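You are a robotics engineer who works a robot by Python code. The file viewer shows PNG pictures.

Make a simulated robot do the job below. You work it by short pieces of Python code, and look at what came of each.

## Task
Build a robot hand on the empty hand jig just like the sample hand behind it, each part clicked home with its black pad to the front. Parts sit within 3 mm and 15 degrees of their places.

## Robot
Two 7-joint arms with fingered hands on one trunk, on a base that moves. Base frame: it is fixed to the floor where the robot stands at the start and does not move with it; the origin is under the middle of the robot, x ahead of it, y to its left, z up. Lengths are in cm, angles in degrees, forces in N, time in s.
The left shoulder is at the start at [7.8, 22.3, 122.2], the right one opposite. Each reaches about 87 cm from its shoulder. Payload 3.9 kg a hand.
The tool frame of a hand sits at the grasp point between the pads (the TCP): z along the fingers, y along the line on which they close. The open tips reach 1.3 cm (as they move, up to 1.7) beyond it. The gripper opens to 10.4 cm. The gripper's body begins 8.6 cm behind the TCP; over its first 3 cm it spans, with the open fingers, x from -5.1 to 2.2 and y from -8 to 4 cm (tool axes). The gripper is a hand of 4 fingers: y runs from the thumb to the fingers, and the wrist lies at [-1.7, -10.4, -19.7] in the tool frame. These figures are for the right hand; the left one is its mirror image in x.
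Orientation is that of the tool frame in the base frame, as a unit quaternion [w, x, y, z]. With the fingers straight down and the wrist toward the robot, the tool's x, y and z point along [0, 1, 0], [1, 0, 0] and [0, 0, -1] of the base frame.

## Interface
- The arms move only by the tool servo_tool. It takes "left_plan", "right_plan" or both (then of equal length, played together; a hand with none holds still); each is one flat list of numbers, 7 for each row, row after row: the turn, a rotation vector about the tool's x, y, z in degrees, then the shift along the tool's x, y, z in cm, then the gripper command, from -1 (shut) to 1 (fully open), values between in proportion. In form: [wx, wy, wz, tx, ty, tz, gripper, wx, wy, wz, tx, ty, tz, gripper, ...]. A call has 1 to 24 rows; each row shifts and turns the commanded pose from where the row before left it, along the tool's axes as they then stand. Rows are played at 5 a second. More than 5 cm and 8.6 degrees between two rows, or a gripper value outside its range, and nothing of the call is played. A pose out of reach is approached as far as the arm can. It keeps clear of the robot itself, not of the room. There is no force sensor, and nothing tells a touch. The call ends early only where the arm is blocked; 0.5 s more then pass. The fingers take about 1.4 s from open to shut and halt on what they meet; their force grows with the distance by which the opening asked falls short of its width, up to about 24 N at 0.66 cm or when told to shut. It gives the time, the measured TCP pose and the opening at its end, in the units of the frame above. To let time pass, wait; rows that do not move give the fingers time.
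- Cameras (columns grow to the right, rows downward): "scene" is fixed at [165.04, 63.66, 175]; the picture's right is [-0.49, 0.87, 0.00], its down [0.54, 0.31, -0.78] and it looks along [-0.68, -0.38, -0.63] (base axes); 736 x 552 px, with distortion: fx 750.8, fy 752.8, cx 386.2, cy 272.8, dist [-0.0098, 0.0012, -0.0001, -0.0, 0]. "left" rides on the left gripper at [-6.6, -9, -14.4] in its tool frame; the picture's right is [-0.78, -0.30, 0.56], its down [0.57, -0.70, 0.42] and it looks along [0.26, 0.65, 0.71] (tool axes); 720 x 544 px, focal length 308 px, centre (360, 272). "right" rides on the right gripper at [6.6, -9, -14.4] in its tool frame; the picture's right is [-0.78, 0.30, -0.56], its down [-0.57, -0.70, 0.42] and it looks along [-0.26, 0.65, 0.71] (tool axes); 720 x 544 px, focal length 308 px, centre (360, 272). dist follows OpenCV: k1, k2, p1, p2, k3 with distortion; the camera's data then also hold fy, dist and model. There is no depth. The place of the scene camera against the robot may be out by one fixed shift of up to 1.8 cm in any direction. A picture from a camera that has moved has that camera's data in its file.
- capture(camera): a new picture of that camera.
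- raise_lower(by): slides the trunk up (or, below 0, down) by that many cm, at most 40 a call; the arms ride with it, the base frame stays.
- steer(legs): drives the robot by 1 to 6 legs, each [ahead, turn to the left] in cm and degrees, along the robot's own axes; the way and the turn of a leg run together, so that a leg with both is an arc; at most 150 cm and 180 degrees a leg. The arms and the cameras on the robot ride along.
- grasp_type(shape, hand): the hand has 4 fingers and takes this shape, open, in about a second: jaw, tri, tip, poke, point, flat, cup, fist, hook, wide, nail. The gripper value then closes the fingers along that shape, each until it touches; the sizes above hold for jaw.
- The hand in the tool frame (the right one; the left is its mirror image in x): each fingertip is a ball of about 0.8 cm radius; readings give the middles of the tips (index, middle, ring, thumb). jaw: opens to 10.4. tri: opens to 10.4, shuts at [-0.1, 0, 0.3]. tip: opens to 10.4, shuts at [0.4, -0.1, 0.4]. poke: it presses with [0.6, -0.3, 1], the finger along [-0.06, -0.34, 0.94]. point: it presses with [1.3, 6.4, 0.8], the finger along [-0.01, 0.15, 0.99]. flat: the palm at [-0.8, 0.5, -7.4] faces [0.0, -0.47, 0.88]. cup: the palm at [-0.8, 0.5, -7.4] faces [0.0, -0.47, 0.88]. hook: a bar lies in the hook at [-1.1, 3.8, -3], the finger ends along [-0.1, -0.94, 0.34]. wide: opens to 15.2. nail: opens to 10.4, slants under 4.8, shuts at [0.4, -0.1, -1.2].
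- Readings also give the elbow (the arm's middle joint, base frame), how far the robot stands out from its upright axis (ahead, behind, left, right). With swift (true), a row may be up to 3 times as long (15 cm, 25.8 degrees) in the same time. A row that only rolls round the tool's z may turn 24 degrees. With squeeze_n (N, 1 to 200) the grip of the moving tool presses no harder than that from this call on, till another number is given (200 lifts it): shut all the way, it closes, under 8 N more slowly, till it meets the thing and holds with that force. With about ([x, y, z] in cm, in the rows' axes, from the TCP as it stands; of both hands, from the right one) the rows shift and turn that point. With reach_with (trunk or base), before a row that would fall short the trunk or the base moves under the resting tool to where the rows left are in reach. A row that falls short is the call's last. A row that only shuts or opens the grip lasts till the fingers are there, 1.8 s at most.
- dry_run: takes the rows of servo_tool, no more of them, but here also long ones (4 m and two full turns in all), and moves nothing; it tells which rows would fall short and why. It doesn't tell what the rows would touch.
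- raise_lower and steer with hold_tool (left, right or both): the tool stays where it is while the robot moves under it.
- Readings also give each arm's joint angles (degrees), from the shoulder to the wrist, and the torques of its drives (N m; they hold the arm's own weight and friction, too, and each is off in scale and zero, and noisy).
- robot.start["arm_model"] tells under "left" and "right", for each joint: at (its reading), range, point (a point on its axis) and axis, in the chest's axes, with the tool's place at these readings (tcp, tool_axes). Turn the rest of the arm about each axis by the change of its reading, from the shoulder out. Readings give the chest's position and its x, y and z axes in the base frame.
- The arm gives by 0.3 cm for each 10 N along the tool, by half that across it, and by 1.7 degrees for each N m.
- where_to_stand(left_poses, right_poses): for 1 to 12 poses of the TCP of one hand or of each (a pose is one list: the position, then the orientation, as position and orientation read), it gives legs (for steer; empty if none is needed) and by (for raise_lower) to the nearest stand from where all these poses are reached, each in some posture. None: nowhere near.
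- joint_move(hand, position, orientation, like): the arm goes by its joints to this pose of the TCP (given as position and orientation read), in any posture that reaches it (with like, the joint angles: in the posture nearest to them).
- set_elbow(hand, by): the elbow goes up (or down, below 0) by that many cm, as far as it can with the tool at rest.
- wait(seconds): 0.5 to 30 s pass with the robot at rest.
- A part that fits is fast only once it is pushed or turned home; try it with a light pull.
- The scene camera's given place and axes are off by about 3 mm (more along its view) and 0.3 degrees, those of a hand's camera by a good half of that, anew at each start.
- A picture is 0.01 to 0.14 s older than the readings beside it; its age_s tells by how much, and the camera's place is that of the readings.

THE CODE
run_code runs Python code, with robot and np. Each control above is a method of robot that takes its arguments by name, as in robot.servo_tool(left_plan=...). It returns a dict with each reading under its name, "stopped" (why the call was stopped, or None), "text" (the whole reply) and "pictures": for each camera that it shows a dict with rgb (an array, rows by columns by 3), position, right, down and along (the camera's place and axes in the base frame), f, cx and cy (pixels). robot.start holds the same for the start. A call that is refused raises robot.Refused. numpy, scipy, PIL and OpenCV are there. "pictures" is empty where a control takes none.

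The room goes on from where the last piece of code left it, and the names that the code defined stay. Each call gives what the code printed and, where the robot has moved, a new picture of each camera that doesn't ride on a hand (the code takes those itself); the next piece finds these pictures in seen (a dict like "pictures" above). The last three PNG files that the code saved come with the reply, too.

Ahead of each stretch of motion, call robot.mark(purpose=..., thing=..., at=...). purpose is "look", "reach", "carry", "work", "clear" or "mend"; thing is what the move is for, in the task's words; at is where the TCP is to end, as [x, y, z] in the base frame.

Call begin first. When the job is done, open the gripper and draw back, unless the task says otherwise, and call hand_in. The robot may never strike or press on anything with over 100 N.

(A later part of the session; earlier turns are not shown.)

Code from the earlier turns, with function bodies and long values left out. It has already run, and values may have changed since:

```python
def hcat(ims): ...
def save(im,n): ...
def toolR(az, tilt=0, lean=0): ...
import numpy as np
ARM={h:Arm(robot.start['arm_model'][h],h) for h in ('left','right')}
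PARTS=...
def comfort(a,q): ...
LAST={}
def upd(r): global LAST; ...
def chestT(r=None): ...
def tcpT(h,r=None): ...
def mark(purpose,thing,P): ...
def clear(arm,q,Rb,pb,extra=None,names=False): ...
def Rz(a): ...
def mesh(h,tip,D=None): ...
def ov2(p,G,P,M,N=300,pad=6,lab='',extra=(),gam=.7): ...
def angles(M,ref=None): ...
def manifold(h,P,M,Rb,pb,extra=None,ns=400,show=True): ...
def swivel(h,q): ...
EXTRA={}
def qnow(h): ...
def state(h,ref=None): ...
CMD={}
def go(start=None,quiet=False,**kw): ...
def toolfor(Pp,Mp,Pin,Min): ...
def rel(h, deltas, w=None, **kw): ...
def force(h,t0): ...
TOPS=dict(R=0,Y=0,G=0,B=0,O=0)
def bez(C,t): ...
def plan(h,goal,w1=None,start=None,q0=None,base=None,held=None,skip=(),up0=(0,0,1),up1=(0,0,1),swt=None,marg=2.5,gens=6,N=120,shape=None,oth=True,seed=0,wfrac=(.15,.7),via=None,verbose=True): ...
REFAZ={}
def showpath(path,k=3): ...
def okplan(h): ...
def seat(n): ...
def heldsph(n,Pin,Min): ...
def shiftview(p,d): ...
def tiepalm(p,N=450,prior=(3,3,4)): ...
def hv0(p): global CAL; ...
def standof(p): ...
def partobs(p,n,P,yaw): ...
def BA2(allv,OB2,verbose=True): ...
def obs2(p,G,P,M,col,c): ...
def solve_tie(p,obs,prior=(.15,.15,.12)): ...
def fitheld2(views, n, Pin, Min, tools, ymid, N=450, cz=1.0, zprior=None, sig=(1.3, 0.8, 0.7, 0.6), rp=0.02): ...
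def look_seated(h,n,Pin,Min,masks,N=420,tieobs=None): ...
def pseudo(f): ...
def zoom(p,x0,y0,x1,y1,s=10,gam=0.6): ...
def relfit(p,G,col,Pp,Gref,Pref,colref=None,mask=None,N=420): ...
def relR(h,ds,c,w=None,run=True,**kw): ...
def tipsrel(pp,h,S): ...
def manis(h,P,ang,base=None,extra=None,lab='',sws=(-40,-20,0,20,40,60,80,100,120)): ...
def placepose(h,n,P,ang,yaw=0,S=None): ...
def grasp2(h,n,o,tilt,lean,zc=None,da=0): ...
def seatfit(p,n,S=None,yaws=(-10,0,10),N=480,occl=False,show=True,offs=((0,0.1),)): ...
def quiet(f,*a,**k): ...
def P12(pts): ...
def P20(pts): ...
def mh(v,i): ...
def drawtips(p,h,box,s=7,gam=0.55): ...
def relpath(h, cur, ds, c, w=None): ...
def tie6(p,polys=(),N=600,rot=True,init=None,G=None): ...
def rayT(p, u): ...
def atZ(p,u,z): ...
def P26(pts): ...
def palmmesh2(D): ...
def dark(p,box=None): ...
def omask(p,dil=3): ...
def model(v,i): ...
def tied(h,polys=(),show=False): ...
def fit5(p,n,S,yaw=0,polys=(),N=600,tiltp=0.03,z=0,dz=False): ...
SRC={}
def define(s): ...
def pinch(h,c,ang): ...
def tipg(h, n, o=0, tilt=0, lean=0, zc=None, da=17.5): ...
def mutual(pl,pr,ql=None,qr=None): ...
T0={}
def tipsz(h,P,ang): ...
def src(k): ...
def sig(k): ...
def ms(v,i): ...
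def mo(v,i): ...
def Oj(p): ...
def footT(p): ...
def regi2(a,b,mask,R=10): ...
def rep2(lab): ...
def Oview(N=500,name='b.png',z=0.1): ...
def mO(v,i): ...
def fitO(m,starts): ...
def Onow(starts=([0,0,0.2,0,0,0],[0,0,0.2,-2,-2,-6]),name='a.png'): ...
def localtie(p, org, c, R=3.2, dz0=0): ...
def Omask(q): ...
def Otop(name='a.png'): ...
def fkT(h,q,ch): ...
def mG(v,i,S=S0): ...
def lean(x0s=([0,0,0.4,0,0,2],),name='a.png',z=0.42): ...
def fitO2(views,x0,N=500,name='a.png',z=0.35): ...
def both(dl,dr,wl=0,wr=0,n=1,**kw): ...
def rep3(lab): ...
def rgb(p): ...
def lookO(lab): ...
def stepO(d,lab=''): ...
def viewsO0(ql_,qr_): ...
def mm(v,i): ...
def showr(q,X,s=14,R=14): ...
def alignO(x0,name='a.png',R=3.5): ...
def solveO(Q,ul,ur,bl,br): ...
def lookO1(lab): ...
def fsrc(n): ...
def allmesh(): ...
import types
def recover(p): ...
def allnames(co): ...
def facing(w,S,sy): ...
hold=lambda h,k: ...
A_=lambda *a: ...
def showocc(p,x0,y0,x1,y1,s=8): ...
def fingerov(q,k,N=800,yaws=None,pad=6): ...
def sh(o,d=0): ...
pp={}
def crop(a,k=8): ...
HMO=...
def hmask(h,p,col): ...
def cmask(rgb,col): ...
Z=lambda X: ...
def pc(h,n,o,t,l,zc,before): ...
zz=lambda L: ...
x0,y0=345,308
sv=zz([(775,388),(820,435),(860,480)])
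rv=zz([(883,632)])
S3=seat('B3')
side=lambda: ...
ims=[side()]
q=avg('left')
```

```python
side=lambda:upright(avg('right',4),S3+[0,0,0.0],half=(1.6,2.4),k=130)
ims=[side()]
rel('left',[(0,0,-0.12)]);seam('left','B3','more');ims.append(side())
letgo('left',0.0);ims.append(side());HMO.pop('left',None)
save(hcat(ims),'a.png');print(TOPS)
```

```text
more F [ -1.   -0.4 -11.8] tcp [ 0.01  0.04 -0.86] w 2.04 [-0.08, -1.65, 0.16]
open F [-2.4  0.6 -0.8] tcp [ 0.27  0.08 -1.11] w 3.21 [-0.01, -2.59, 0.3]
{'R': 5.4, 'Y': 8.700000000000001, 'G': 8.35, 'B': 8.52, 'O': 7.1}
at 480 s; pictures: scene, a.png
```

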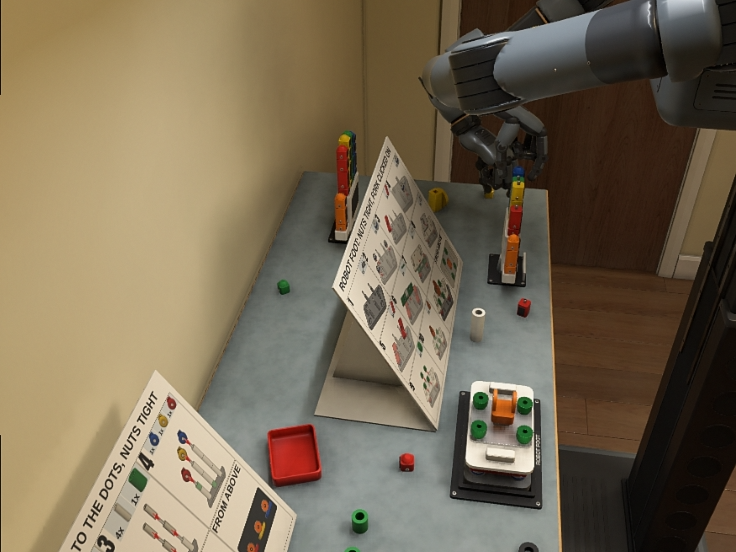

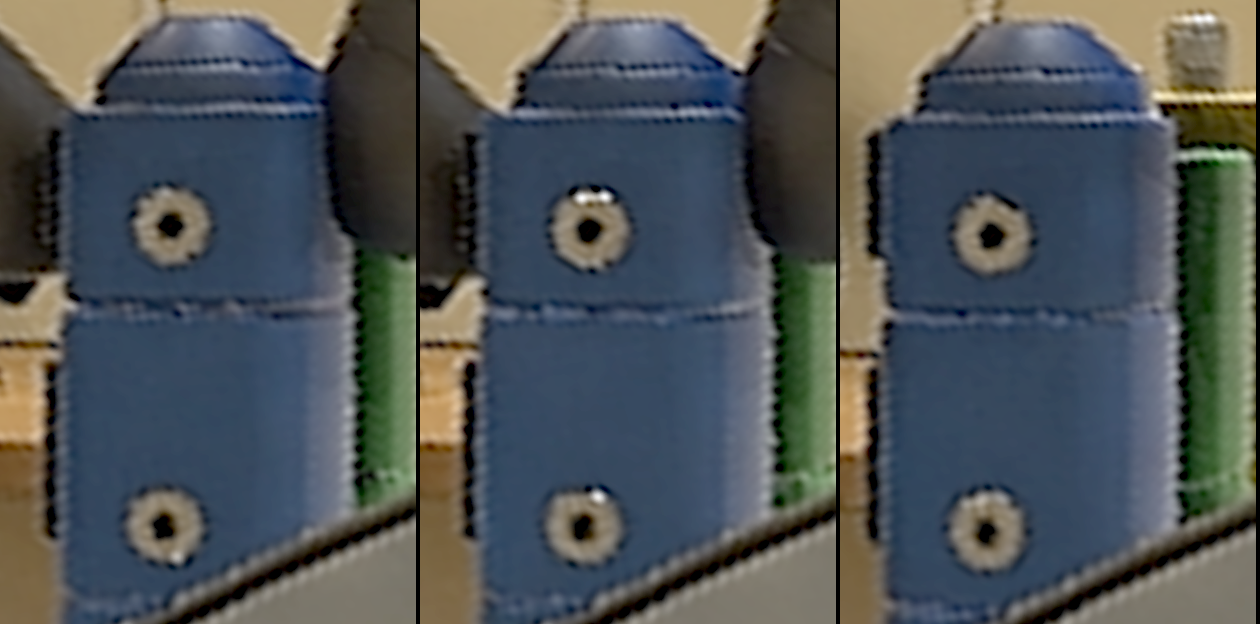

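```python
REFAZ.update(left=198,right=-215);B0_=chestT()
for t in (-5,-2,0,3):
    for l in (8,12,16):
        o=tsearch('R3','left',B0_,opts=(180,),tilts=(t,),leans=(l,),zc=1.1,ns=120,show=False);o=[d for d in o if d['br']>0]
        if o: d=o[0];print(t,l,'arm %.1f%s hand %.1f%s cf%.0f sw%.0f'%(d['c'],d['ka'],d['ch'],d['k'],d['cf'],d['sw']),d['q'].round(0))
for t,l in ((-4,0),(-4,3),(0,3)):
    o=tsearch('R2','right',B0_,opts=(180,),tilts=(t,),leans=(l,),zc=2.0,ns=160)
```

```text
-5 8 arm 2.0card hand 2.0card cf21 sw-92 [ 49.  17. 123.  26.  91.  94. -20.]
-2 8 arm 2.1card hand 1.9card cf21 sw-83 [ 51.   8. 117.  43.  98.  94. -28.]
-2 12 arm 2.8card hand 2.2card cf21 sw-94 [ 51.  14. 126.  37.  92.  93. -29.]
-2 16 arm 3.4card hand 2.5foot cf17 sw12 [ 43.  20. 110.  20. 110.  98. -24.]
0 8 arm 2.2card hand 1.9card cf20 sw106 [ 41.  41. -95.  22. -49.  82.  -2.]
0 12 arm 2.8card hand 2.2card cf20 sw-83 [ 51.   9. 119.  44. 100.  95. -33.]
0 16 arm 3.5card hand 2.4foot cf19 sw-86 [ 50.  13. 123.  38.  98.  96. -33.]
3 8 arm 2.4card hand 1.8card cf23 sw68 [  25.   36.  -24.   29. -113.   92.    2.]
3 12 arm 3.0card hand 2.1card cf26 sw111 [ 40.  45. -96.  28. -43.  79.  -5.]
3 16 arm 3.4foot hand 2.2foot cf22 sw115 [  42.   43. -109.   24.  -28.   80.  -12.]
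R2 r o180- t-4 l0 az227 sw77 arm 2.1bu hand 2.1bu cf24 [  51.    1. -105.   76.   81.  -91. -134.]
R2 r o180+ t-4 l0 az227 sw72 arm 2.1bu hand 2.1bu cf22 [  47.   -0.  -97.   52. -106.   93.   24.]
R2 r o180+ t-4 l3 az227 sw76 arm 2.6bu hand 2.6bu cf22 [  49.   -1. -101.   53. -104.   91.   28.]
R2 r o180- t-4 l3 az227 sw91 arm 2.6bu hand 2.6bu cf21 [  59.   -2. -114.   76.   90.  -83. -130.]
R2 r o180+ t0 l3 az227 sw74 arm 2.5bu hand 2.5bu cf25 [  48.    2.  -99.   59. -108.   89.   29.]
R2 r o180- t0 l3 az227 sw78 arm 2.5bu hand 2.5bu cf27 [  52.    4. -108.   82.   78.  -86. -129.]
at 480 s; pictures: none, as the robot has not moved
```

```python
jobs={'left':('R3',180,-1,14,1.1),'right':('R2',180,-4,1,2.0)}
gL=tipg('left',*jobs['left']);gR=tipg('right',*jobs['right']);gR=(gR[0],gR[1]-[360,0,0]);print(gL,gR)
pL=leave('left',3.0,(gL[0]+[0,0,4],gL[1]),3.3,oth=False,skip=('R3',),swt=105,gens=8,N=160);showpath(pL,2);print(rowclr('left',pL,key=None,skip=('R3',)))
qsL=simcheck('left',qnow('left'),pL+[(gL[0],toolR(*gL[1]),3.1)],chestT(),(*tcpT('left'),3.3),skip=('R3',))
pR=plan('right',(gR[0]+[0,0,4],gR[1]),w1=3.3,start=state('right',-215),oth=False,skip=('R2',),swt=75,gens=10,N=200);showpath(pR,2);print(rowclr('right',pR,key=None,skip=('R2',)))
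qsR=simcheck('right',qnow('right'),list(pR)+[(gR[0],toolR(*gR[1]),3.1)],chestT(),(*tcpT('right'),3.3),skip=('R2',))
for k in (0,3,6): mutual(*pad2(pL,[(*tcpT('right'),3.3)]*k+list(pR)))
```

```text
(array([21.83, 78.1 , 86.51]), array([207.35,  -5.58,  12.9 ])) (array([ 4.96, 42.56, 87.32]), array([-132.53,   -3.46,    2.25]))
plan left 15 rows cost 21.2 {'err': 0.01, 'arm': 3.6, 'hand': 0.02, 'handmin': 1.75, 'comfort': 28.0, 'sw': 109.0, 'len': 59.0} [ 41.  50. -89.  33. -50.  86.  -2.]
(9,26,106|-162,7,-13) > (9,28,109|-162,6,-12) > (9,36,108|-160,4,-9) > (10,45,106|-158,2,-5) > (11,53,104|-156,0,-1) > (13,61,101|-154,-1,3) > (16,69,98|-153,-3,7) > (20,75,94|-153,-4,11) > (22,78,91|-153,-6,13)
[0.1, 0.8, 1.9, 1.7, 2.2, 3.5, 6.1, 9.0, 11.5, 10.1, 8.5, 5.9, 3.2, 2.5, 2.7, 2.7, 3.0]
 left 18 rows err 0.22 comfort 2.0 end [ 39.  32. -95.   4. -44.  91. -13.] sw 37.0 arm {'table': 3.0, 'card': 3.1, 'foot': 4.0, 'built': 3.9} hand {'table': 0.11, 'card': 2.35, 'foot': 2.48, 'built': 0.03} held 
plan right 12 rows cost 21.4 {'err': 0.0, 'arm': 2.6, 'hand': 0.04, 'handmin': 2.54, 'comfort': 10.0, 'sw': 61.0, 'len': 43.0} [  43.    4.  -86.   64. -117.  103.   28.]
(8,15,96|155,-8,-1) > (2,21,99|171,-8,-1) > (-1,28,100|-173,-7,-1) > (0,36,99|-157,-6,-0) > (4,41,95|-141,-4,2) > (5,43,91|-133,-3,2)
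[6.9, 5.2, 4.2, 3.6, 2.6, 2.7, 3.2, 3.1, 2.6, 3.0, 3.2, 2.7]
 right 13 rows err 0.01 comfort 10.0 end [  41.    0.  -87.   53. -119.   98.   23.] sw 62.0 arm {'table': 3.9, 'card': 5.9, 'tubes': 4.3, 'built': 2.3} hand {'table': 1.0, 'built': 2.26} held 
arms apart: min -2.4 at row 8 end 20.8
arms apart: min 10.2 at row 11 end 20.8
arms apart: min 10.5 at row 0 end 20.8
at 480 s; pictures: none, as the robot has not moved
```

```python
for t,l in ((2,12),(3,13),(5,12)):
    gL=tipg('left','R3',180,t,l,1.12);print('--',t,l,gL[1].round(0))
    p=leave('left',3.2,(gL[0]+[0,0,4],gL[1]),3.3,oth=False,skip=('R3',),swt=105,gens=8,N=160,verbose=False);pp[(t,l)]=p
    qsL=simcheck('left',qnow('left'),p+[(gL[0]+[0,0,2],toolR(*gL[1]),3.1),(gL[0],toolR(*gL[1]),3.1)],chestT(),(*tcpT('left'),3.3),skip=('R3',));print(rowclr('left',p,key=None,skip=('R3',)))
```

```text
-- 2 12 [207.  -2.  12.]
 left 19 rows err 0.01 comfort 22.0 end [ 38.  43. -88.  24. -51.  82.  -5.] sw 103.0 arm {'table': 3.1, 'card': 2.9, 'foot': 3.7, 'built': 3.9} hand {'table': 0.22, 'card': 2.15, 'foot': 2.31, 'built': 0.03} held 
[0.1, 0.9, 2.0, 1.8, 2.4, 4.0, 6.6, 9.6, 11.3, 9.9, 8.3, 6.1, 3.5, 2.5, 2.8, 2.8, 2.8]
-- 3 13 [207.  -1.  13.]
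 left 19 rows err 0.01 comfort 24.0 end [ 38.  44. -87.  26. -51.  81.  -6.] sw 104.0 arm {'table': 3.1, 'card': 3.1, 'foot': 3.6, 'built': 3.9} hand {'table': 0.19, 'card': 2.22, 'foot': 2.25, 'built': 0.03} held 
[0.1, 0.9, 1.9, 1.7, 2.5, 4.2, 6.7, 9.8, 11.1, 9.8, 8.2, 6.0, 3.4, 2.5, 2.8, 2.9, 2.9]
-- 5 12 [207.   1.  13.]
 left 19 rows err 0.01 comfort 26.0 end [ 37.  48. -86.  32. -52.  77.  -3.] sw 107.0 arm {'table': 3.3, 'card': 3.1, 'foot': 3.3, 'built': 3.9} hand {'table': 0.12, 'card': 2.12, 'foot': 2.13, 'built': 0.03} held 
[0.1, 0.9, 2.0, 1.9, 2.5, 4.5, 6.8, 9.9, 10.7, 9.4, 7.9, 6.2, 3.6, 2.5, 2.9, 2.9, 2.9]
at 480 s; pictures: none, as the robot has not moved
```

```python
jobs['left']=('R3',180,3,13,1.12);pL=pp[(3,13)]
a_,b_=pad2(pL,[(*tcpT('right'),3.3)]*5+list(pR));d=mutual(a_,b_)
if d.min()>6 and dry2(left=a_,right=b_):
    mark('reach',label('R3')+' and '+label('R2'),pL[-1][0]);go(left=a_,right=b_);REFAZ.update(left=207,right=-133)
    ts=[]
    for h in jobs:
        p,v,t=see(h,jobs[h][0]);print(h,v.round(2),PARTS[jobs[h][0]]);ts+=list(t)
    save(hcat(ts),'a.png')
```

```text
arms apart: min 10.6 at row 0 end 20.5
dry: every row is in reach |  | 
left P[21.84 78.08 90.82] ang[-152.8   -1.4   12.9] w3.06 sw109 q[ 39.  55. -85.  43. -54.  80.   2.] zc145.7 {'card': 4.6} err[ 0.04 -0.01  0.3 ] [ 0.4  0.1 -0.1]
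right P[ 4.67 42.83 91.17] ang[-132.5   -3.5    2.5] w3.0 sw66 q[  46.    4.  -90.   63. -112.  100.   29.] zc145.7 {'tubes': 5.3, 'built': 2.9} err[-0.29  0.27 -0.15] [-0.2 -0.1  0. ]
Traceback (most recent call last):
  File "code512", line 7, in <module>
    p,v,t=see(h,jobs[h][0]);print(h,v.round(2),PARTS[jobs[h][0]]);ts+=list(t)
          ~~~^^^^^^^^^^^^^^
  File "code31", line 12, in fitpart
    v,c=fit2(vs,n[0],model,[x,y,pad,H[n]]+[0]*2*nv,[.04,.04,2,.05]+[.04]*2*nv,prior=np.array([0,0,0.005,100 if fixh else .5]+[2.]*2*nv),sig=sig)
        ~~~~^^^^^^^^^^^^^^^^^^^^^^^^^^^^^^^^^^^^^^^^^^^^^^^^^^^^^^^^^^^^^^^^^^^^^^^^^^^^^^^^^^^^^^^^^^^^^^^^^^^^^^^^^^^^^^^^^^^^^^^^^^^^^^^^^^^^
  File "code31", line 11, in model
    def model(v,i): return mesh(v[3],tip),np.array([v[0]+v[4+2*i],v[1]+v[5+2*i],85]),Rz(v[2])
                           ~~~~^^^^^^^^^^
IndexError: list index out of range
at 485 s; pictures: scene
```

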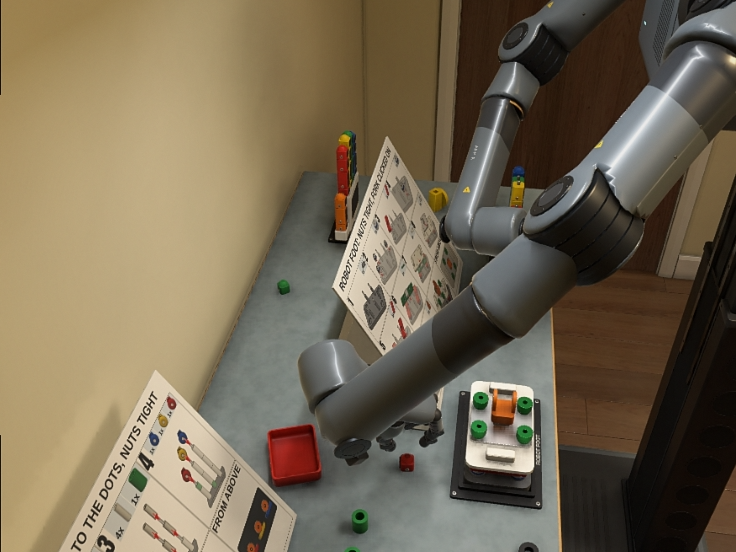

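```python
import traceback
try: mesh(1.551,True)
except Exception: print(traceback.format_exc())
import types
def names(f):
    out=set()
    def rec(c):
        out.update(c.co_names)
        for k in c.co_consts:
            if isinstance(k,types.CodeType): rec(k)
    rec(f.__code__);return out
mine={'rrect','circ','pdist','pixT','curvefit','silline','nearpt','relfit','avg','upright','asif','placeclr','shut3','side','poly','res','ims','S3','s0','crop','zz','Z','pc','top','it','sh','rows','tg','Cc','Ac','goal','sv','rv','A1','A2','p0','p1','p2','m0','m1','m2','S1','V','G','cm','A','x0','y0','LL','RR','pp','gs','best','HMO','SOFTB','par','R_','Zm','S','oB','oG','oY','oR','oR2','oR3','o1','o2','o3','TOPS0','B0_','s1','q1','xs','ys'}
for k,f in list(globals().items()):
    if isinstance(f,types.FunctionType) and f.__globals__ is globals():
        u=names(f)&mine
        if u and k not in mine: print(k,f.__code__.co_filename,u)
```

```text
Traceback (most recent call last):
  File "code513", line 2, in <module>
    try: mesh(1.551,True)
         ~~~~^^^^^^^^^^^^
  File "<string>", line 6, in mesh
  File "<string>", line 4, in retip
  File "<string>", line 23, in mesh
  File "<string>", line 6, in prism
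IndexError: list index out of range

src code185 {'S'}
geom <string> {'rrect', 'circ'}
cmask code462 {'SOFTB'}
autoobs code29 {'sv'}
palmmesh <string> {'rrect', 'circ'}
fitheld code51 {'rv'}
palmfit code55 {'rv'}
fitheld2 code79 {'rv'}
palmmesh2 code126 {'rrect', 'circ'}
mesh0 <string> {'rrect', 'circ'}
alignO code322 {'rv'}
solveO code323 {'rv'}
lookO1 code324 {'rv'}
hO <string> {'rv'}
hmask code462 {'HMO'}
at 485 s; pictures: none, as the robot has not moved
```

```python
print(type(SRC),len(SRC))
import re,linecache
pool=[]
for k,v in list(globals().items()):
    if isinstance(v,str) and 'def rrect' in v: pool.append((k,v))
    elif isinstance(v,(list,tuple)):
        pool+=[(k,x) for x in v if isinstance(x,str) and 'def rrect' in x]
    elif isinstance(v,dict):
        pool+=[(k,x) for x in v.values() if isinstance(x,str) and 'def rrect' in x]
for fn,e in linecache.cache.items():
    if len(e)>2 and any('def rrect' in l for l in e[2]): pool.append((fn,''.join(e[2])))
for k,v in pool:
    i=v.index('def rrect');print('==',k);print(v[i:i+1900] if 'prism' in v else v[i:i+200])
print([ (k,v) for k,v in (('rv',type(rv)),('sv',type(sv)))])
```

```text
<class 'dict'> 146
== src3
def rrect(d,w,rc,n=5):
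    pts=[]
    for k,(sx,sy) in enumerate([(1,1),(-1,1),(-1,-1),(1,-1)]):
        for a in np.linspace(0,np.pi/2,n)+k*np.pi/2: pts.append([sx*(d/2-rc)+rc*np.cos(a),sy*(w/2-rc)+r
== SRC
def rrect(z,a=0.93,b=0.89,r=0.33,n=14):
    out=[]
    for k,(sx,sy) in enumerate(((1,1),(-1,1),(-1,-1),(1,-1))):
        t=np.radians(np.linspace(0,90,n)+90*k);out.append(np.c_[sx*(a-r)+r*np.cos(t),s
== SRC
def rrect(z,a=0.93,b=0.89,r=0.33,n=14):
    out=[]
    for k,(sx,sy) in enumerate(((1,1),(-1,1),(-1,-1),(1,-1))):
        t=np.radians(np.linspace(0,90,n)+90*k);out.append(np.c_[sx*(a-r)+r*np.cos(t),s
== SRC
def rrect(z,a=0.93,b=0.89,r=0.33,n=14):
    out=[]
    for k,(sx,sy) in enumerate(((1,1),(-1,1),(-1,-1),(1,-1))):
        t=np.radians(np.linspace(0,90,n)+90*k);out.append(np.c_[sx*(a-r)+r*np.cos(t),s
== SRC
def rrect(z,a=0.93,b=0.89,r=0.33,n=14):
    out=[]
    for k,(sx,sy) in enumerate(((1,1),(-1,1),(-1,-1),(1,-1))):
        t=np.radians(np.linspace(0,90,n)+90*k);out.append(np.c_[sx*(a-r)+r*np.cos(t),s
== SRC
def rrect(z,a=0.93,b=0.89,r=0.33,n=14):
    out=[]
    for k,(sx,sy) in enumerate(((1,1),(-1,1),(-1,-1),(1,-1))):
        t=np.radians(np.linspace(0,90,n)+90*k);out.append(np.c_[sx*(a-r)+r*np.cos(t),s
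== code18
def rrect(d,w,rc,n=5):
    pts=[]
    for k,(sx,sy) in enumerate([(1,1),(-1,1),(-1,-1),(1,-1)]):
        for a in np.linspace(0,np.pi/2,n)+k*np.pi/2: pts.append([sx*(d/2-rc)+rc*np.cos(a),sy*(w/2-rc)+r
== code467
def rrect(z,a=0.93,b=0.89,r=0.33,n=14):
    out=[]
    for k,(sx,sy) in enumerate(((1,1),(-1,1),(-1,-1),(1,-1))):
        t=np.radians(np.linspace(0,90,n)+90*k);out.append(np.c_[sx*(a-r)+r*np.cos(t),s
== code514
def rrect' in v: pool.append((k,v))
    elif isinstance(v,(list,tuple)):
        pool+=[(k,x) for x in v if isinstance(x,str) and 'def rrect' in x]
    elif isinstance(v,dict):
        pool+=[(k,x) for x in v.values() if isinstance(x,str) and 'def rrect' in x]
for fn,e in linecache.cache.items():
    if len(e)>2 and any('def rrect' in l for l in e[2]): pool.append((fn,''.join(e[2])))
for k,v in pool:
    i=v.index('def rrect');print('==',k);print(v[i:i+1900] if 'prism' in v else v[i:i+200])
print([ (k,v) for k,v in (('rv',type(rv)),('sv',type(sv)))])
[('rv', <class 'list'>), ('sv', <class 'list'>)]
at 485 s; pictures: none, as the robot has not moved
```

```python
import ast
def olddefs(name,before=440):
    out=[]
    srcs=[(fn,''.join(e[2])) for fn,e in linecache.cache.items() if re.fullmatch(r'code\d+',fn) and int(fn[4:])<before]
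    for fn,s in sorted(srcs,key=lambda x:int(x[0][4:])):
        for m in re.finditer(r'(?m)(^def %s\(.*(?:\n[ \t]+.*)*)|((?:^|;)%s=lambda.*)'%(name,name),s): out.append((fn,m.group(0).lstrip(';')))
    return out
for nm in sorted(mine):
    o=olddefs(nm)
    if o: print(nm,[(fn,s[:70].replace('\n',' ')) for fn,s in o[-1:]])
newsrc=SRC['curvefit'].replace('def rrect(','def rim3(').replace('def circ(','def ring3(');define(newsrc)
define(SRC['silline'].replace('rrect(','rim3('))
for nm in ('rrect','circ'): exec(olddefs(nm)[-1][1],globals());SRC.pop(nm,None)
print(mesh(1.551,True)['V'].shape,[k for k in ('curvefit','silline','relfit') if names(globals()[k])&{'rrect','circ'}])
```

```text
circ [('code18', 'def circ(r,n=16): a=np.linspace(0,2*np.pi,n,endpoint=False); return np')]
crop [('code2', "def crop(p,x0,y0,x1,y1,s=6,name='crop.png',grid=10,gam=1.0):     rgb=p")]
relfit [('code91', 'def relfit(p,G,col,Pp,Gref,Pref,colref=None,mask=None,N=420):     c=Pp')]
res [('code10', "def res(d):     p=dict(S); p['position']=S['position']+d     return np")]
rrect [('code18', 'def rrect(d,w,rc,n=5):     pts=[]     for k,(sx,sy) in enumerate([(1,1')]
rv [('code321', 'def rv(S,yaw,sy,tilt=(0,0)): return S+Rot.from_rotvec([tilt[0],tilt[1]')]
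side [('code172', 'def side(qR,items,box=(355,95,410,150)): return overlay(qR,box,items+[')]
sv [('code29', "def sv(p): return stand_shift(cv(p),SS[p['stand']]) if p.get('stand',9")]
(504, 3) []
at 485 s; pictures: none, as the robot has not moved
```

```python
for nm in ('rv','sv'): exec(olddefs(nm)[-1][1],globals())
ts=[]
for h in jobs:
    p,v,t=see(h,jobs[h][0]);print(h,v.round(2),PARTS[jobs[h][0]]);ts+=list(t)
save(hcat(ts),'a.png')
paths,start,gs=down2(jobs)
```

```text
R3 [21.61 78.29  8.29  1.56] dev 0.0 57.5
left [21.61 78.29  8.29  1.56  0.    0.  ] (np.float64(21.729289535810288), np.float64(78.37063891327637), np.float64(7.839777783361499), 86.2)
R2 [ 4.98 42.16 66.23  2.6 ] dev 0.0 31.6
right [ 4.98 42.16 66.23  2.6  -0.   -0.  ] (np.float64(5.277601799031151), np.float64(42.33528131760073), np.float64(66.43671998698336), 87)
R3 [21.61 78.29  8.22  1.55] dev 0.0 48.9
R2 [ 4.98 42.16 66.14  2.6 ] dev 0.0 36.5
 left 4 rows err 0.01 comfort 25.0 end [ 37.  45. -86.  27. -51.  81.  -5.] sw 104.0 arm {'table': 3.1, 'card': 3.1, 'foot': 3.5} hand {'table': 0.19, 'card': 2.14, 'foot': 2.15} held 
 right 4 rows err 0.01 comfort 16.0 end [  43.    1.  -92.   54. -114.   96.   25.] sw 66.0 arm {'table': 3.9, 'tubes': 4.6, 'built': 2.5} hand {'table': 1.0, 'built': 2.46} held
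at 485 s; pictures: a.png
```

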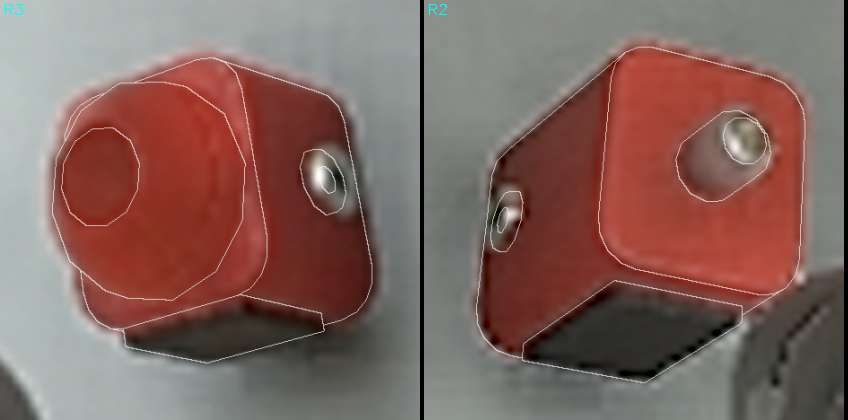

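```python
mark('reach',label('R3')+' and '+label('R2'),gs['left'][0])
go(start=start,**paths);out=check2(jobs)
```

```text
left P[21.68 77.94 86.51] ang[-152.    -1.8   13.6] w3.0 sw103 q[ 38.  44. -86.  26. -51.  82.  -5.] zc145.7 {'table': 3.1, 'card': 3.0, 'foot': 3.5} err[-0.   -0.07 -0.01] [-0.4  0.1  0.2]
right P[ 4.68 42.33 87.41] ang[-132.8   -3.4    2.4] w2.88 sw66 q[  44.    1.  -92.   55. -113.   96.   25.] zc145.7 {'table': 4.0, 'tubes': 4.8, 'built': 2.5} err[ 0.02 -0.05  0.09] [-0.1 -0.1  0.1]
R3 [21.66 78.33  6.49  1.55] dev 0.0 43.4
left grip error in tool [-0.19 -0.05 -0.07] T [-0.05  0.2   0.02] yaw -1.7
R2 [ 5.08 42.12 66.72  2.6 ] dev 0.0 87.0
right grip error in tool [ 0.13 -0.18  0.12] T [ 0.22  0.03 -0.13] yaw 0.6
at 486 s; pictures: scene, a.png
```

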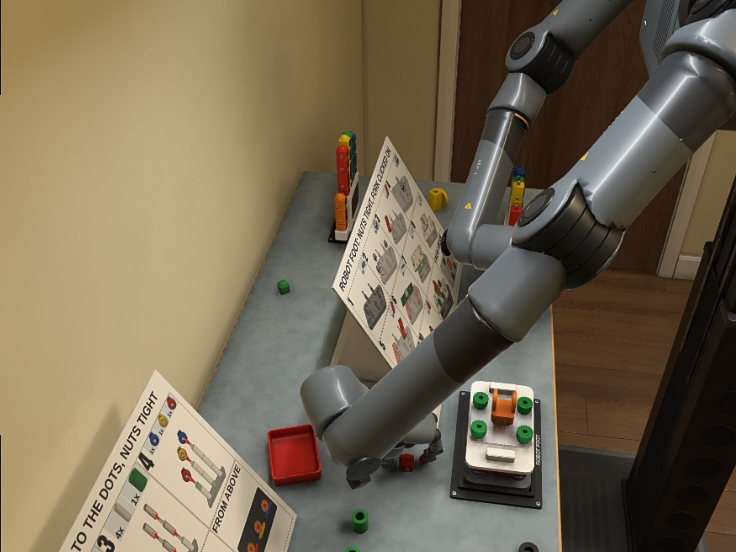

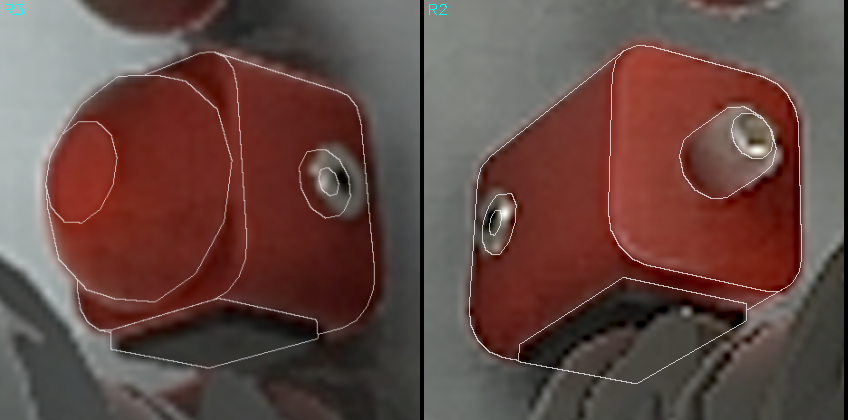

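```python
shut3(jobs,out)
```

```text
tips [-0.82  1.43  0.45] [ 0.29 -1.49  0.18] w 1.53
held R3 d [ 0.01  0.36 -0.  ] [-2.6 -3.7 12.8] costs [(32, 13), (33, 13), (33, 13)] | bottom rel seat [ 12.87  43.95 -16.85] rot [  1.4  -5.  173.3]
 in hand: shift [-0.06  0.34 -0.02] turn [  3.3   0.8 -13.1] tips in part [[-1.18, -0.36, 0.92], [1.81, 0.47, 1.36]]
tips [0.82 1.47 0.4 ] [-0.35 -1.71  0.2 ] w 1.45
held R2 d [-0.19  0.38 -0.  ] [ 2.6  1.4 -2.5] costs [(57, -3), (58, -3), (58, -2)] | bottom rel seat [ -3.57   7.72 -16.92] rot [   3.3   -0.6 -110.5]
 in hand: shift [-0.14  0.29 -0.01] turn [-2.  -2.   2.7] tips in part [[-1.34, -0.12, 2.09], [2.05, -0.23, 1.93]]
at 488 s; pictures: scene, a.png
```

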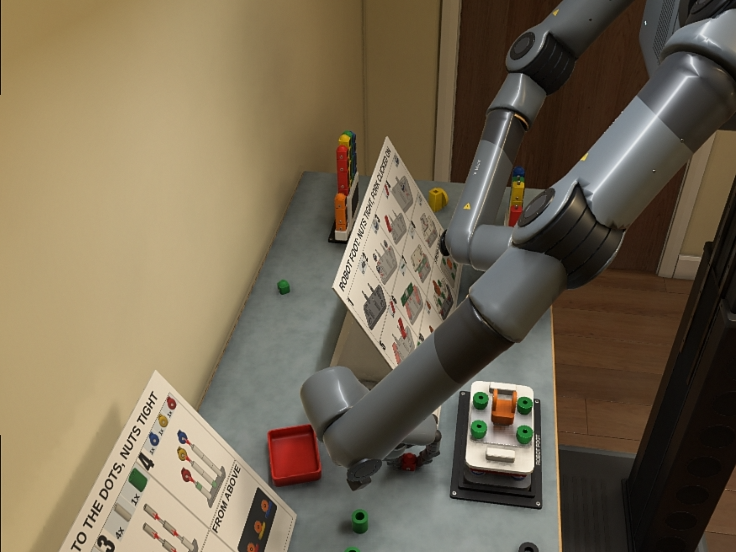

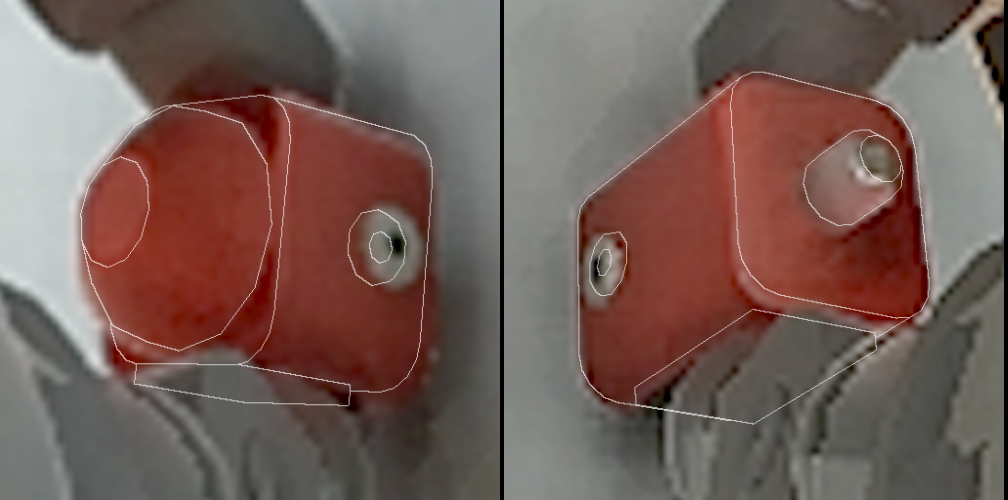

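```python
n,Pin,Min=HELD['right'];Pq,Mq=toolfor(seat(n)+[0,0,3.8],Rz(180),Pin,Min);Aq=angles(Mq,-19);print(Pq.round(1),Aq.round(1));placeclr('right',-19)
PRs={}
for sw in (125,140):
    p,qe=lift('right',Pq,Aq,swt=sw,gens=10,N=200,dz=3.0);PRs[sw]=p;showpath(p,2);print(rowclr('right',p,skip=('R2',)))
    Pt,Mt=toolfor(seat(n),Rz(180),Pin,Min);simcheck('right',qe,[(Pq-[0,0,2],Mq,0),(Pt,Mt,0)],chestT(),(Pq,Mq,2.),skip=('R2',))
```

```text
[  8.   34.2 108. ] [-22.1  -6.    1.2]
right R2 [  8.   34.2 104.2] [-22.1  -6.    1.2] [0.59, 0.68]
plan right 16 rows cost 35.4 {'err': 0.01, 'arm': 0.7, 'hand': 0.05, 'handmin': 1.23, 'comfort': 10.0, 'sw': 110.0, 'len': 22.0} [  94.   17. -116.  131. -132.   97.  -15.]
 right 18 rows err 0.02 comfort 10.0 end [  94.   17. -116.  131. -132.   97.  -15.] sw 110.0 arm {'table': 5.1, 'tubes': 4.7, 'built': 2.3, 'self': 0.7} hand {'table': 1.31, 'built': 2.33} held {'table': 1.1, 'built': 1.0}
  drive {'built': 1.2, 'self': 0.7}
(5,42,90|-133,-3,2) > (4,43,92|-122,-3,3) > (4,43,93|-107,-2,4) > (3,44,95|-91,-2,5) > (4,43,96|-76,-2,6) > (4,43,98|-60,-2,7) > (5,41,101|-45,-2,8) > (7,37,106|-29,-4,6) > (8,34,108|-22,-6,1)
[2.3, 2.3, 2.6, 2.9, 3.2, 3.1, 2.9, 2.8, 2.7, 2.6, 2.6, 2.6, 2.7, 2.9, 2.8, 2.4, 2.5, 2.4]
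 right 2 rows err 0.01 comfort 16.0 end [  90.   14. -120.  125. -136.   95.  -14.] sw 110.0 arm {'built': 3.8, 'self': 2.5} hand {'built': 0.59} held 
plan right 16 rows cost 39.1 {'err': 0.01, 'arm': 0.7, 'hand': 0.05, 'handmin': 1.23, 'comfort': 10.0, 'sw': 110.0, 'len': 22.0} [  94.   17. -116.  131. -132.   97.  -15.]
 right 18 rows err 0.02 comfort 10.0 end [  94.   17. -116.  131. -132.   97.  -15.] sw 110.0 arm {'table': 5.1, 'tubes': 4.7, 'built': 2.3, 'self': 0.7} hand {'table': 1.31, 'built': 2.33} held {'table': 1.1, 'built': 1.0}
  drive {'built': 1.2, 'self': 0.7}
(5,42,90|-133,-3,2) > (4,43,92|-122,-3,3) > (4,43,93|-107,-2,4) > (3,44,95|-91,-2,5) > (4,43,96|-76,-2,6) > (4,43,98|-60,-2,7) > (5,41,101|-45,-2,8) > (7,37,106|-29,-4,6) > (8,34,108|-22,-6,1)
[2.3, 2.3, 2.6, 2.9, 3.2, 3.1, 2.9, 2.8, 2.7, 2.6, 2.6, 2.6, 2.7, 2.9, 2.8, 2.4, 2.5, 2.4]
 right 2 rows err 0.01 comfort 16.0 end [  90.   14. -120.  125. -136.   95.  -14.] sw 110.0 arm {'built': 3.8, 'self': 2.5} hand {'built': 0.59} held
at 488 s; pictures: none, as the robot has not moved
```

```python
for dz in (0,3,5):
    Rb,pb=chestT();base=(Rb,pb+[0,0,dz]);s=''
    for h,n,o,t,l,zc,pre in (('right','R2',180,-4,1,2.0,[]),('left','R3',180,0,13,1.12,['R2']),('right','Y3',0,-5,0,1.15,['R2','R3'])):
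        u=asif(pre)
        for hov in (3.6,0):
            P,ang=pinchat(h,seat(n)+[-0.07,0,zc+hov],180,o,t,l);q=manifold(h,P,toolR(*ang),*base,EXTRA,200,False);q=q[q[:,5]>0];q=q[swivel(h,q)>60];a=ARM[h]
            D=clear(a,q,*base,EXTRA,names=True);ca=np.min([v for k,v in D.items() if k!='table'],0);cf=comfort(a,q);j=(np.minimum(ca,4)+np.minimum(cf,30)*0.1).argmax()
            s+=' | %s h%.0f arm %.1f self %.1f cf %.0f sw %.0f'%(n,hov,ca[j],D['self'][j],cf[j],swivel(h,q[j]))
        u()
    print(dz,s);FBz=(Rb,pb+Rb[:,0]*21.2+[0,0,dz]);tsearch('G3','right',FBz,opts=(0,),tilts=(-4,0,4),leans=(0,4,8),top=1,zc=1.15,ns=80)
print(LAST['text'][:1500])
```

```text
0  | R2 h4 arm 0.9 self 0.9 cf 14 sw 145 | R2 h0 arm 3.3 self 4.0 cf 18 sw 133 | R3 h4 arm 1.0 self 1.0 cf 20 sw 118 | R3 h0 arm 3.3 self 3.4 cf 18 sw 110 | Y3 h4 arm 6.8 self 16.0 cf 36 sw 95 | Y3 h0 arm 4.0 self 18.7 cf 39 sw 104
G3 r o0+ t0 l4 az-69 sw88 arm 3.7wa hand 3.7wa cf19 [  53.   -4.  -87.   37. -145.   80.  -41.]
3  | R2 h4 arm 3.5 self 3.5 cf 18 sw 139 | R2 h0 arm 3.3 self 6.9 cf 20 sw 122 | R3 h4 arm 2.9 self 2.9 cf 19 sw 112 | R3 h0 arm 3.3 self 5.9 cf 17 sw 105 | Y3 h4 arm 6.8 self 18.2 cf 39 sw 94 | Y3 h0 arm 4.0 self 21.1 cf 44 sw 98
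G3 r o0+ t4 l8 az-69 sw95 arm 3.9wa hand 3.9wa cf19 [  53.   -4.  -93.   32. -139.   70.  -39.]
5  | R2 h4 arm 5.3 self 5.3 cf 20 sw 130 | R2 h0 arm 3.3 self 8.2 cf 20 sw 118 | R3 h4 arm 4.5 self 4.5 cf 17 sw 107 | R3 h0 arm 3.3 self 7.7 cf 16 sw 107 | Y3 h4 arm 6.8 self 19.8 cf 32 sw 111 | Y3 h0 arm 4.0 self 22.8 cf 46 sw 94
G3 r o0+ t4 l8 az-69 sw110 arm 3.9wa hand 3.9wa cf11 [  51.  -12.  -97.   18. -135.   63.  -43.]
t: 488.0
left_position: [103.94, 32.07, 86.49]
left_orientation: [-0.114, -0.412, 0.903, -0.035]
left_gripper_width: 1.53
left_shape: tip
left_fingertips: [[-0.82, 1.43, 0.45], [1.12, -0.36, -5.16], [2.95, -0.66, -5.88], [0.29, -1.49, 0.18]]
left_joint angles: [37.4, 44.1, -86.0, 25.2, -51.3, 81.7, -5.7]
left_joint torques: [12.09, 10.07, 4.05, -1.15, 0.58, -0.09, 0.06]
left_elbow: [99.47, 47.6, 128.97]
right_position: [64.54, 34.7, 87.3]
right_orientation: [-0.034, -0.562, 0.826, 0.013]
right_gripper_width: 1.45
right_shape: tip
right_fingertips: [[0.82, 1.47, 0.4], [-1.15, -0.34, -5.27], [-2.96, -0.66, -6.05], [-0.35, -1.71, 0.2]]
right_joint angles: [43.6, 0.6, -92.0, 53.9, -113.3, 95.6, 24.9]
right_joint torques: [10.7, -4.9, 3.71, 1.77, 0.7, 0.69, -0.16]
right_elbow: [47.96, 26.05, 124.62]
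left joints allow a turn about the tool's z of: [150.0, -350.0]
right joints allow a turn about the tool's z of: [170.0, -170.0]
trunk travel left (down, up): [-91.0, 3.0]
robot x, y, heading: [54.89, 57.15, -69.0]
stands out: [55.2, 24.4, 55.5, 29.0]
chest position: [54.51, 57.27, 145.73]
chest axes: [[0.3545, -0.935, 0.0003], [0.935, 0.3545, 0.0002], [-0.0003, 0.0002, 1.0]]
at 488 s; pictures: none, as the robot has not moved
```

```python
mark('carry',label('R2')+' and '+label('R3'),tcpT('right')[0]+[0,0,2.9])
print(olddefs('drive')[-1][1])
r=robot.raise_lower(by=2.9);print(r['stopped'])
```

```text
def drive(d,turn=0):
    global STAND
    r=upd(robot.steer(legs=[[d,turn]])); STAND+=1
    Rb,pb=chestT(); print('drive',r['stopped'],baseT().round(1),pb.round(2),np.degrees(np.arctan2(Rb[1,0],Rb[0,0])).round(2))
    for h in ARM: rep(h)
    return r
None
at 489 s; pictures: scene
```

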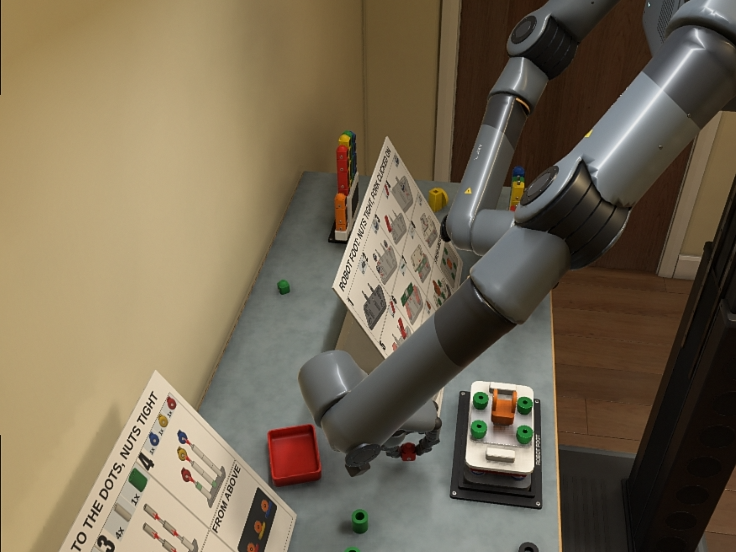

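```python
upd(r);print(chestT()[1].round(2),state('left',207),state('right',-133),CMD.keys())
print(olddefs('go')[-1][1]);print(olddefs('upd')[-1][1])
qL=avg('left');qR=avg('right')
save(zoom(qL,332,298,404,362,s=14,gam=0.6),'a.png');save(zoom(qR,318,294,390,358,s=14,gam=0.6),'b.png')
```

```text
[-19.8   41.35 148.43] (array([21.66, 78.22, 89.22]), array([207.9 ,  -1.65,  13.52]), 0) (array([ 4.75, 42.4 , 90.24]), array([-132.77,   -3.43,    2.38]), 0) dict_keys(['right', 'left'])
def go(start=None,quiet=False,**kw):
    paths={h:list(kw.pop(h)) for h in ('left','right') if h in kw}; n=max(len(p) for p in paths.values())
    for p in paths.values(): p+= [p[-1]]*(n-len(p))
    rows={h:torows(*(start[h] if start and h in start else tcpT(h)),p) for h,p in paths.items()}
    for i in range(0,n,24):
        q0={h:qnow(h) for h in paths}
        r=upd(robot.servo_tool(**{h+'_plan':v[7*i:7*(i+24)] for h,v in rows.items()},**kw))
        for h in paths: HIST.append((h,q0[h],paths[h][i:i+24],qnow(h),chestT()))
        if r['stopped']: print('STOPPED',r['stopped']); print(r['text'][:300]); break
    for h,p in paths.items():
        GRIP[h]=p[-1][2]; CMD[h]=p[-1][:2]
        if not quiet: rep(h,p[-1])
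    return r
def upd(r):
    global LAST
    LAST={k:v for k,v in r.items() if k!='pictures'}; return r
at 489 s; pictures: a.png, b.png
```

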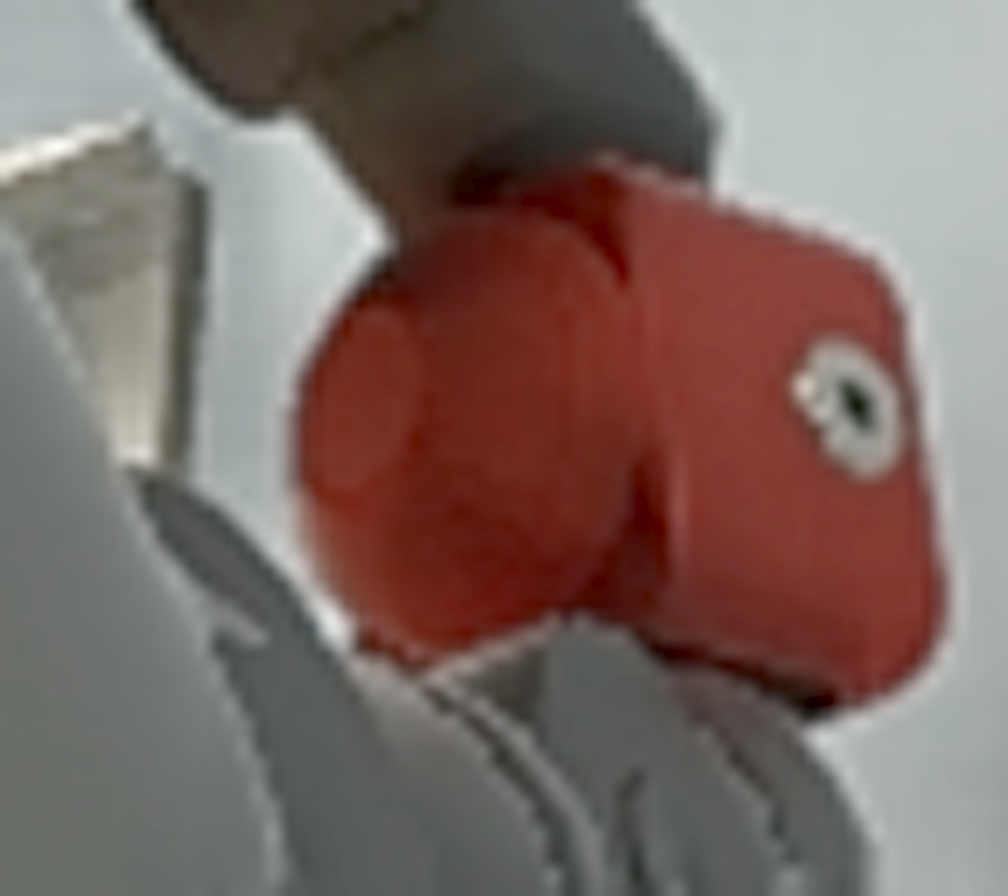

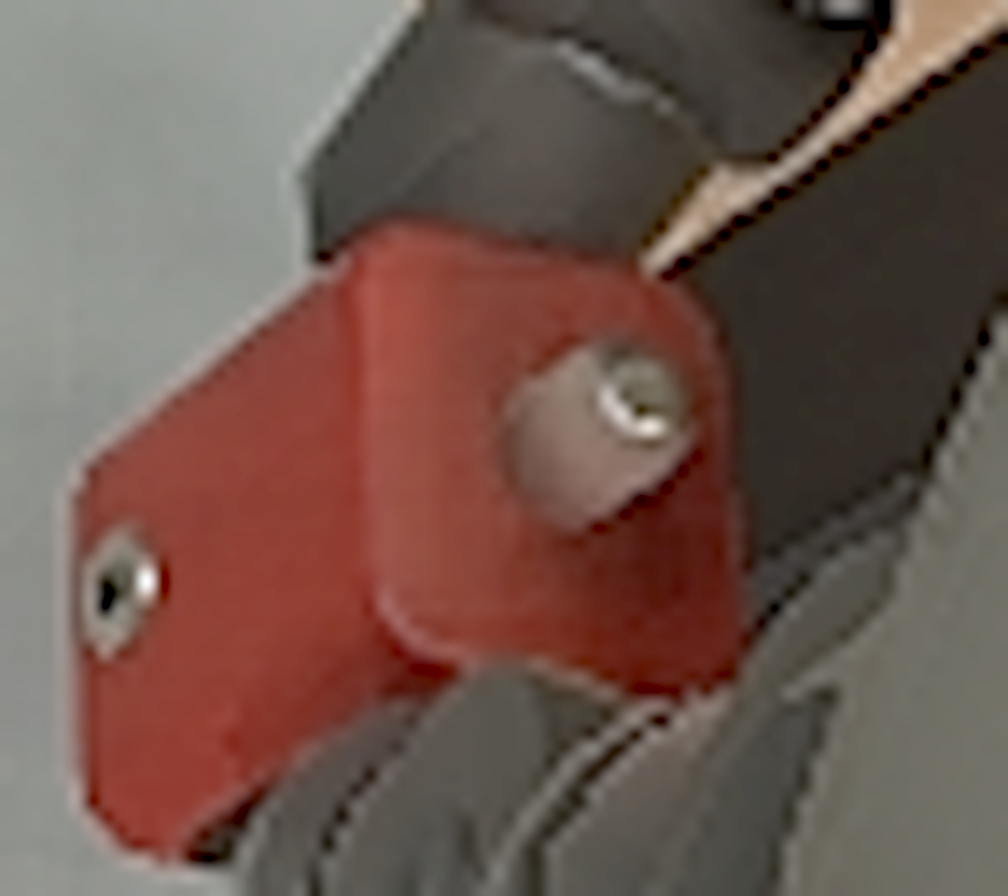

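```python
for h in ('left','right'): CMD[h]=tcpT(h)
define('''
def zpts(x0,y0,k=14): return lambda L:[(x0+x/k-0.5,y0+y/k-0.5) for x,y in L]
def edgeitems(q,Pin,Min,hh,zp,bright=(),topsil=(),vert=(),bottom=(),rivet=None,stud=None,dome=(),base=()):
    it=[(rim3(hh-0.03),zp(bright)),(rim3(hh-0.03,0.96,0.92),zp(topsil)),(rim3(0.04,0.97,0.93),zp(bottom)),(ring3(0.39,hh+0.73),zp(dome)),(ring3(0.87,hh),zp(base))]
    if vert: it.append((silline(q,Pin,Min,hh,zp(vert)),zp(vert)))
    if rivet: it.append((nearpt(q,Pin,Min,[[0,0.97,0.59],[0,-0.97,0.59]],zp([rivet])[0]),zp([rivet])))
    if stud: it.append((np.array([[0,0,hh+0.64]]),zp([stud])))
    return [x for x in it if len(x[1])]
''')
n,Pin,Min=HELD['left'];P,M=qL['tool']
eL=dict(dome=[(370,308),(418,380),(395,450),(345,487),(303,430),(325,345)],base=[(640,450),(560,215)],bright=[(625,200),(650,350),(678,510),(675,570)],topsil=[(540,175),(605,155)],vert=[(680,185),(780,222),(850,250)],bottom=[(895,290),(915,420),(940,570),(935,650),(880,700)],rivet=(850,408))
for hh in (1.55,1.62,1.7):
    a,b=curvefit('left',qL,edgeitems(qL,Pin,Min,hh,zpts(332,298),**eL),Pin,Min,pri=(0.3,0.3,0.12,10,10,15));inhand('left','R3',a,b,Pin,Min);print(hh,angles(Rz(180)@b.T,19).round(1));pp[hh]=(a,b)
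n,Pin,Min=HELD['right']
eR=dict(bright=[(365,300),(372,450),(385,600),(430,650)],topsil=[(410,218),(520,240),(640,268),(710,320),(738,450),(745,600),(720,685),(660,700)],vert=[(150,405),(230,345),(320,275)],bottom=[(70,520),(74,650),(78,790),(110,850),(160,865)],rivet=(113,592),stud=(643,392))
a,b=curvefit('right',qR,edgeitems(qR,Pin,Min,2.6,zpts(318,294),**eR),Pin,Min,zc=2.0,pri=(0.3,0.3,0.12,10,10,15));inhand('right','R2',a,b,Pin,Min);print(angles(Rz(180)@b.T,-19).round(1));HELD['right']=('R2',a,b);REFPIC['right']=(qR,a,b)
P2,M2=qR['tool'];t2=ov2(bare(qR),mesh(2.6),P2+M2@a,M2@b,N=600,pad=10,gam=0.6);a,b=pp[1.62]
save(hcat([ov2(bare(qL),mesh(1.62,True),P+M@a,M@b,N=600,pad=10,gam=0.6),t2]),'a.png')
```

```text
curvefit d [ 0.07  0.34 -0.01] [-1.6 -2.3 18.3] sd [0.02 0.08 0.07 0.9  0.84 1.69] rms px 0.54
 in hand: shift [-0.19 -0.28 -0.07] turn [-1.6 -2.3 18.3] tips in part [[-1.47, -0.33, 1.0], [1.79, -0.08, 1.04]]
1.55 [16.9 -4.1 14.4]
curvefit d [ 0.06  0.27 -0.09] [-3.3 -1.6 17.9] sd [0.02 0.08 0.07 0.85 0.83 1.66] rms px 0.52
 in hand: shift [-0.14 -0.2   0.04] turn [-3.3 -1.6 17.9] tips in part [[-1.43, -0.27, 1.05], [1.83, -0.02, 1.15]]
1.62 [16.8 -2.7 13.1]
curvefit d [ 0.04  0.21 -0.18] [-5.4 -0.8 17.2] sd [0.02 0.08 0.08 0.8  0.8  1.62] rms px 0.54
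 in hand: shift [-0.09 -0.13  0.14] turn [-5.4 -0.8 17.2] tips in part [[-1.39, -0.24, 1.1], [1.86, 0.05, 1.28]]
1.7 [17.1 -1.  11.6]
curvefit d [ 0.13 -0.19  0.16] [1.8 1.6 1.3] sd [0.04 0.05 0.07 0.55 0.61 1.27] rms px 0.29
 in hand: shift [ 0.09 -0.1  -0.17] turn [1.8 1.6 1.3] tips in part [[-1.46, 0.1, 1.89], [1.72, -0.17, 1.85]]
[-23.5  -3.8   2.2]
at 489 s; pictures: a.png
```

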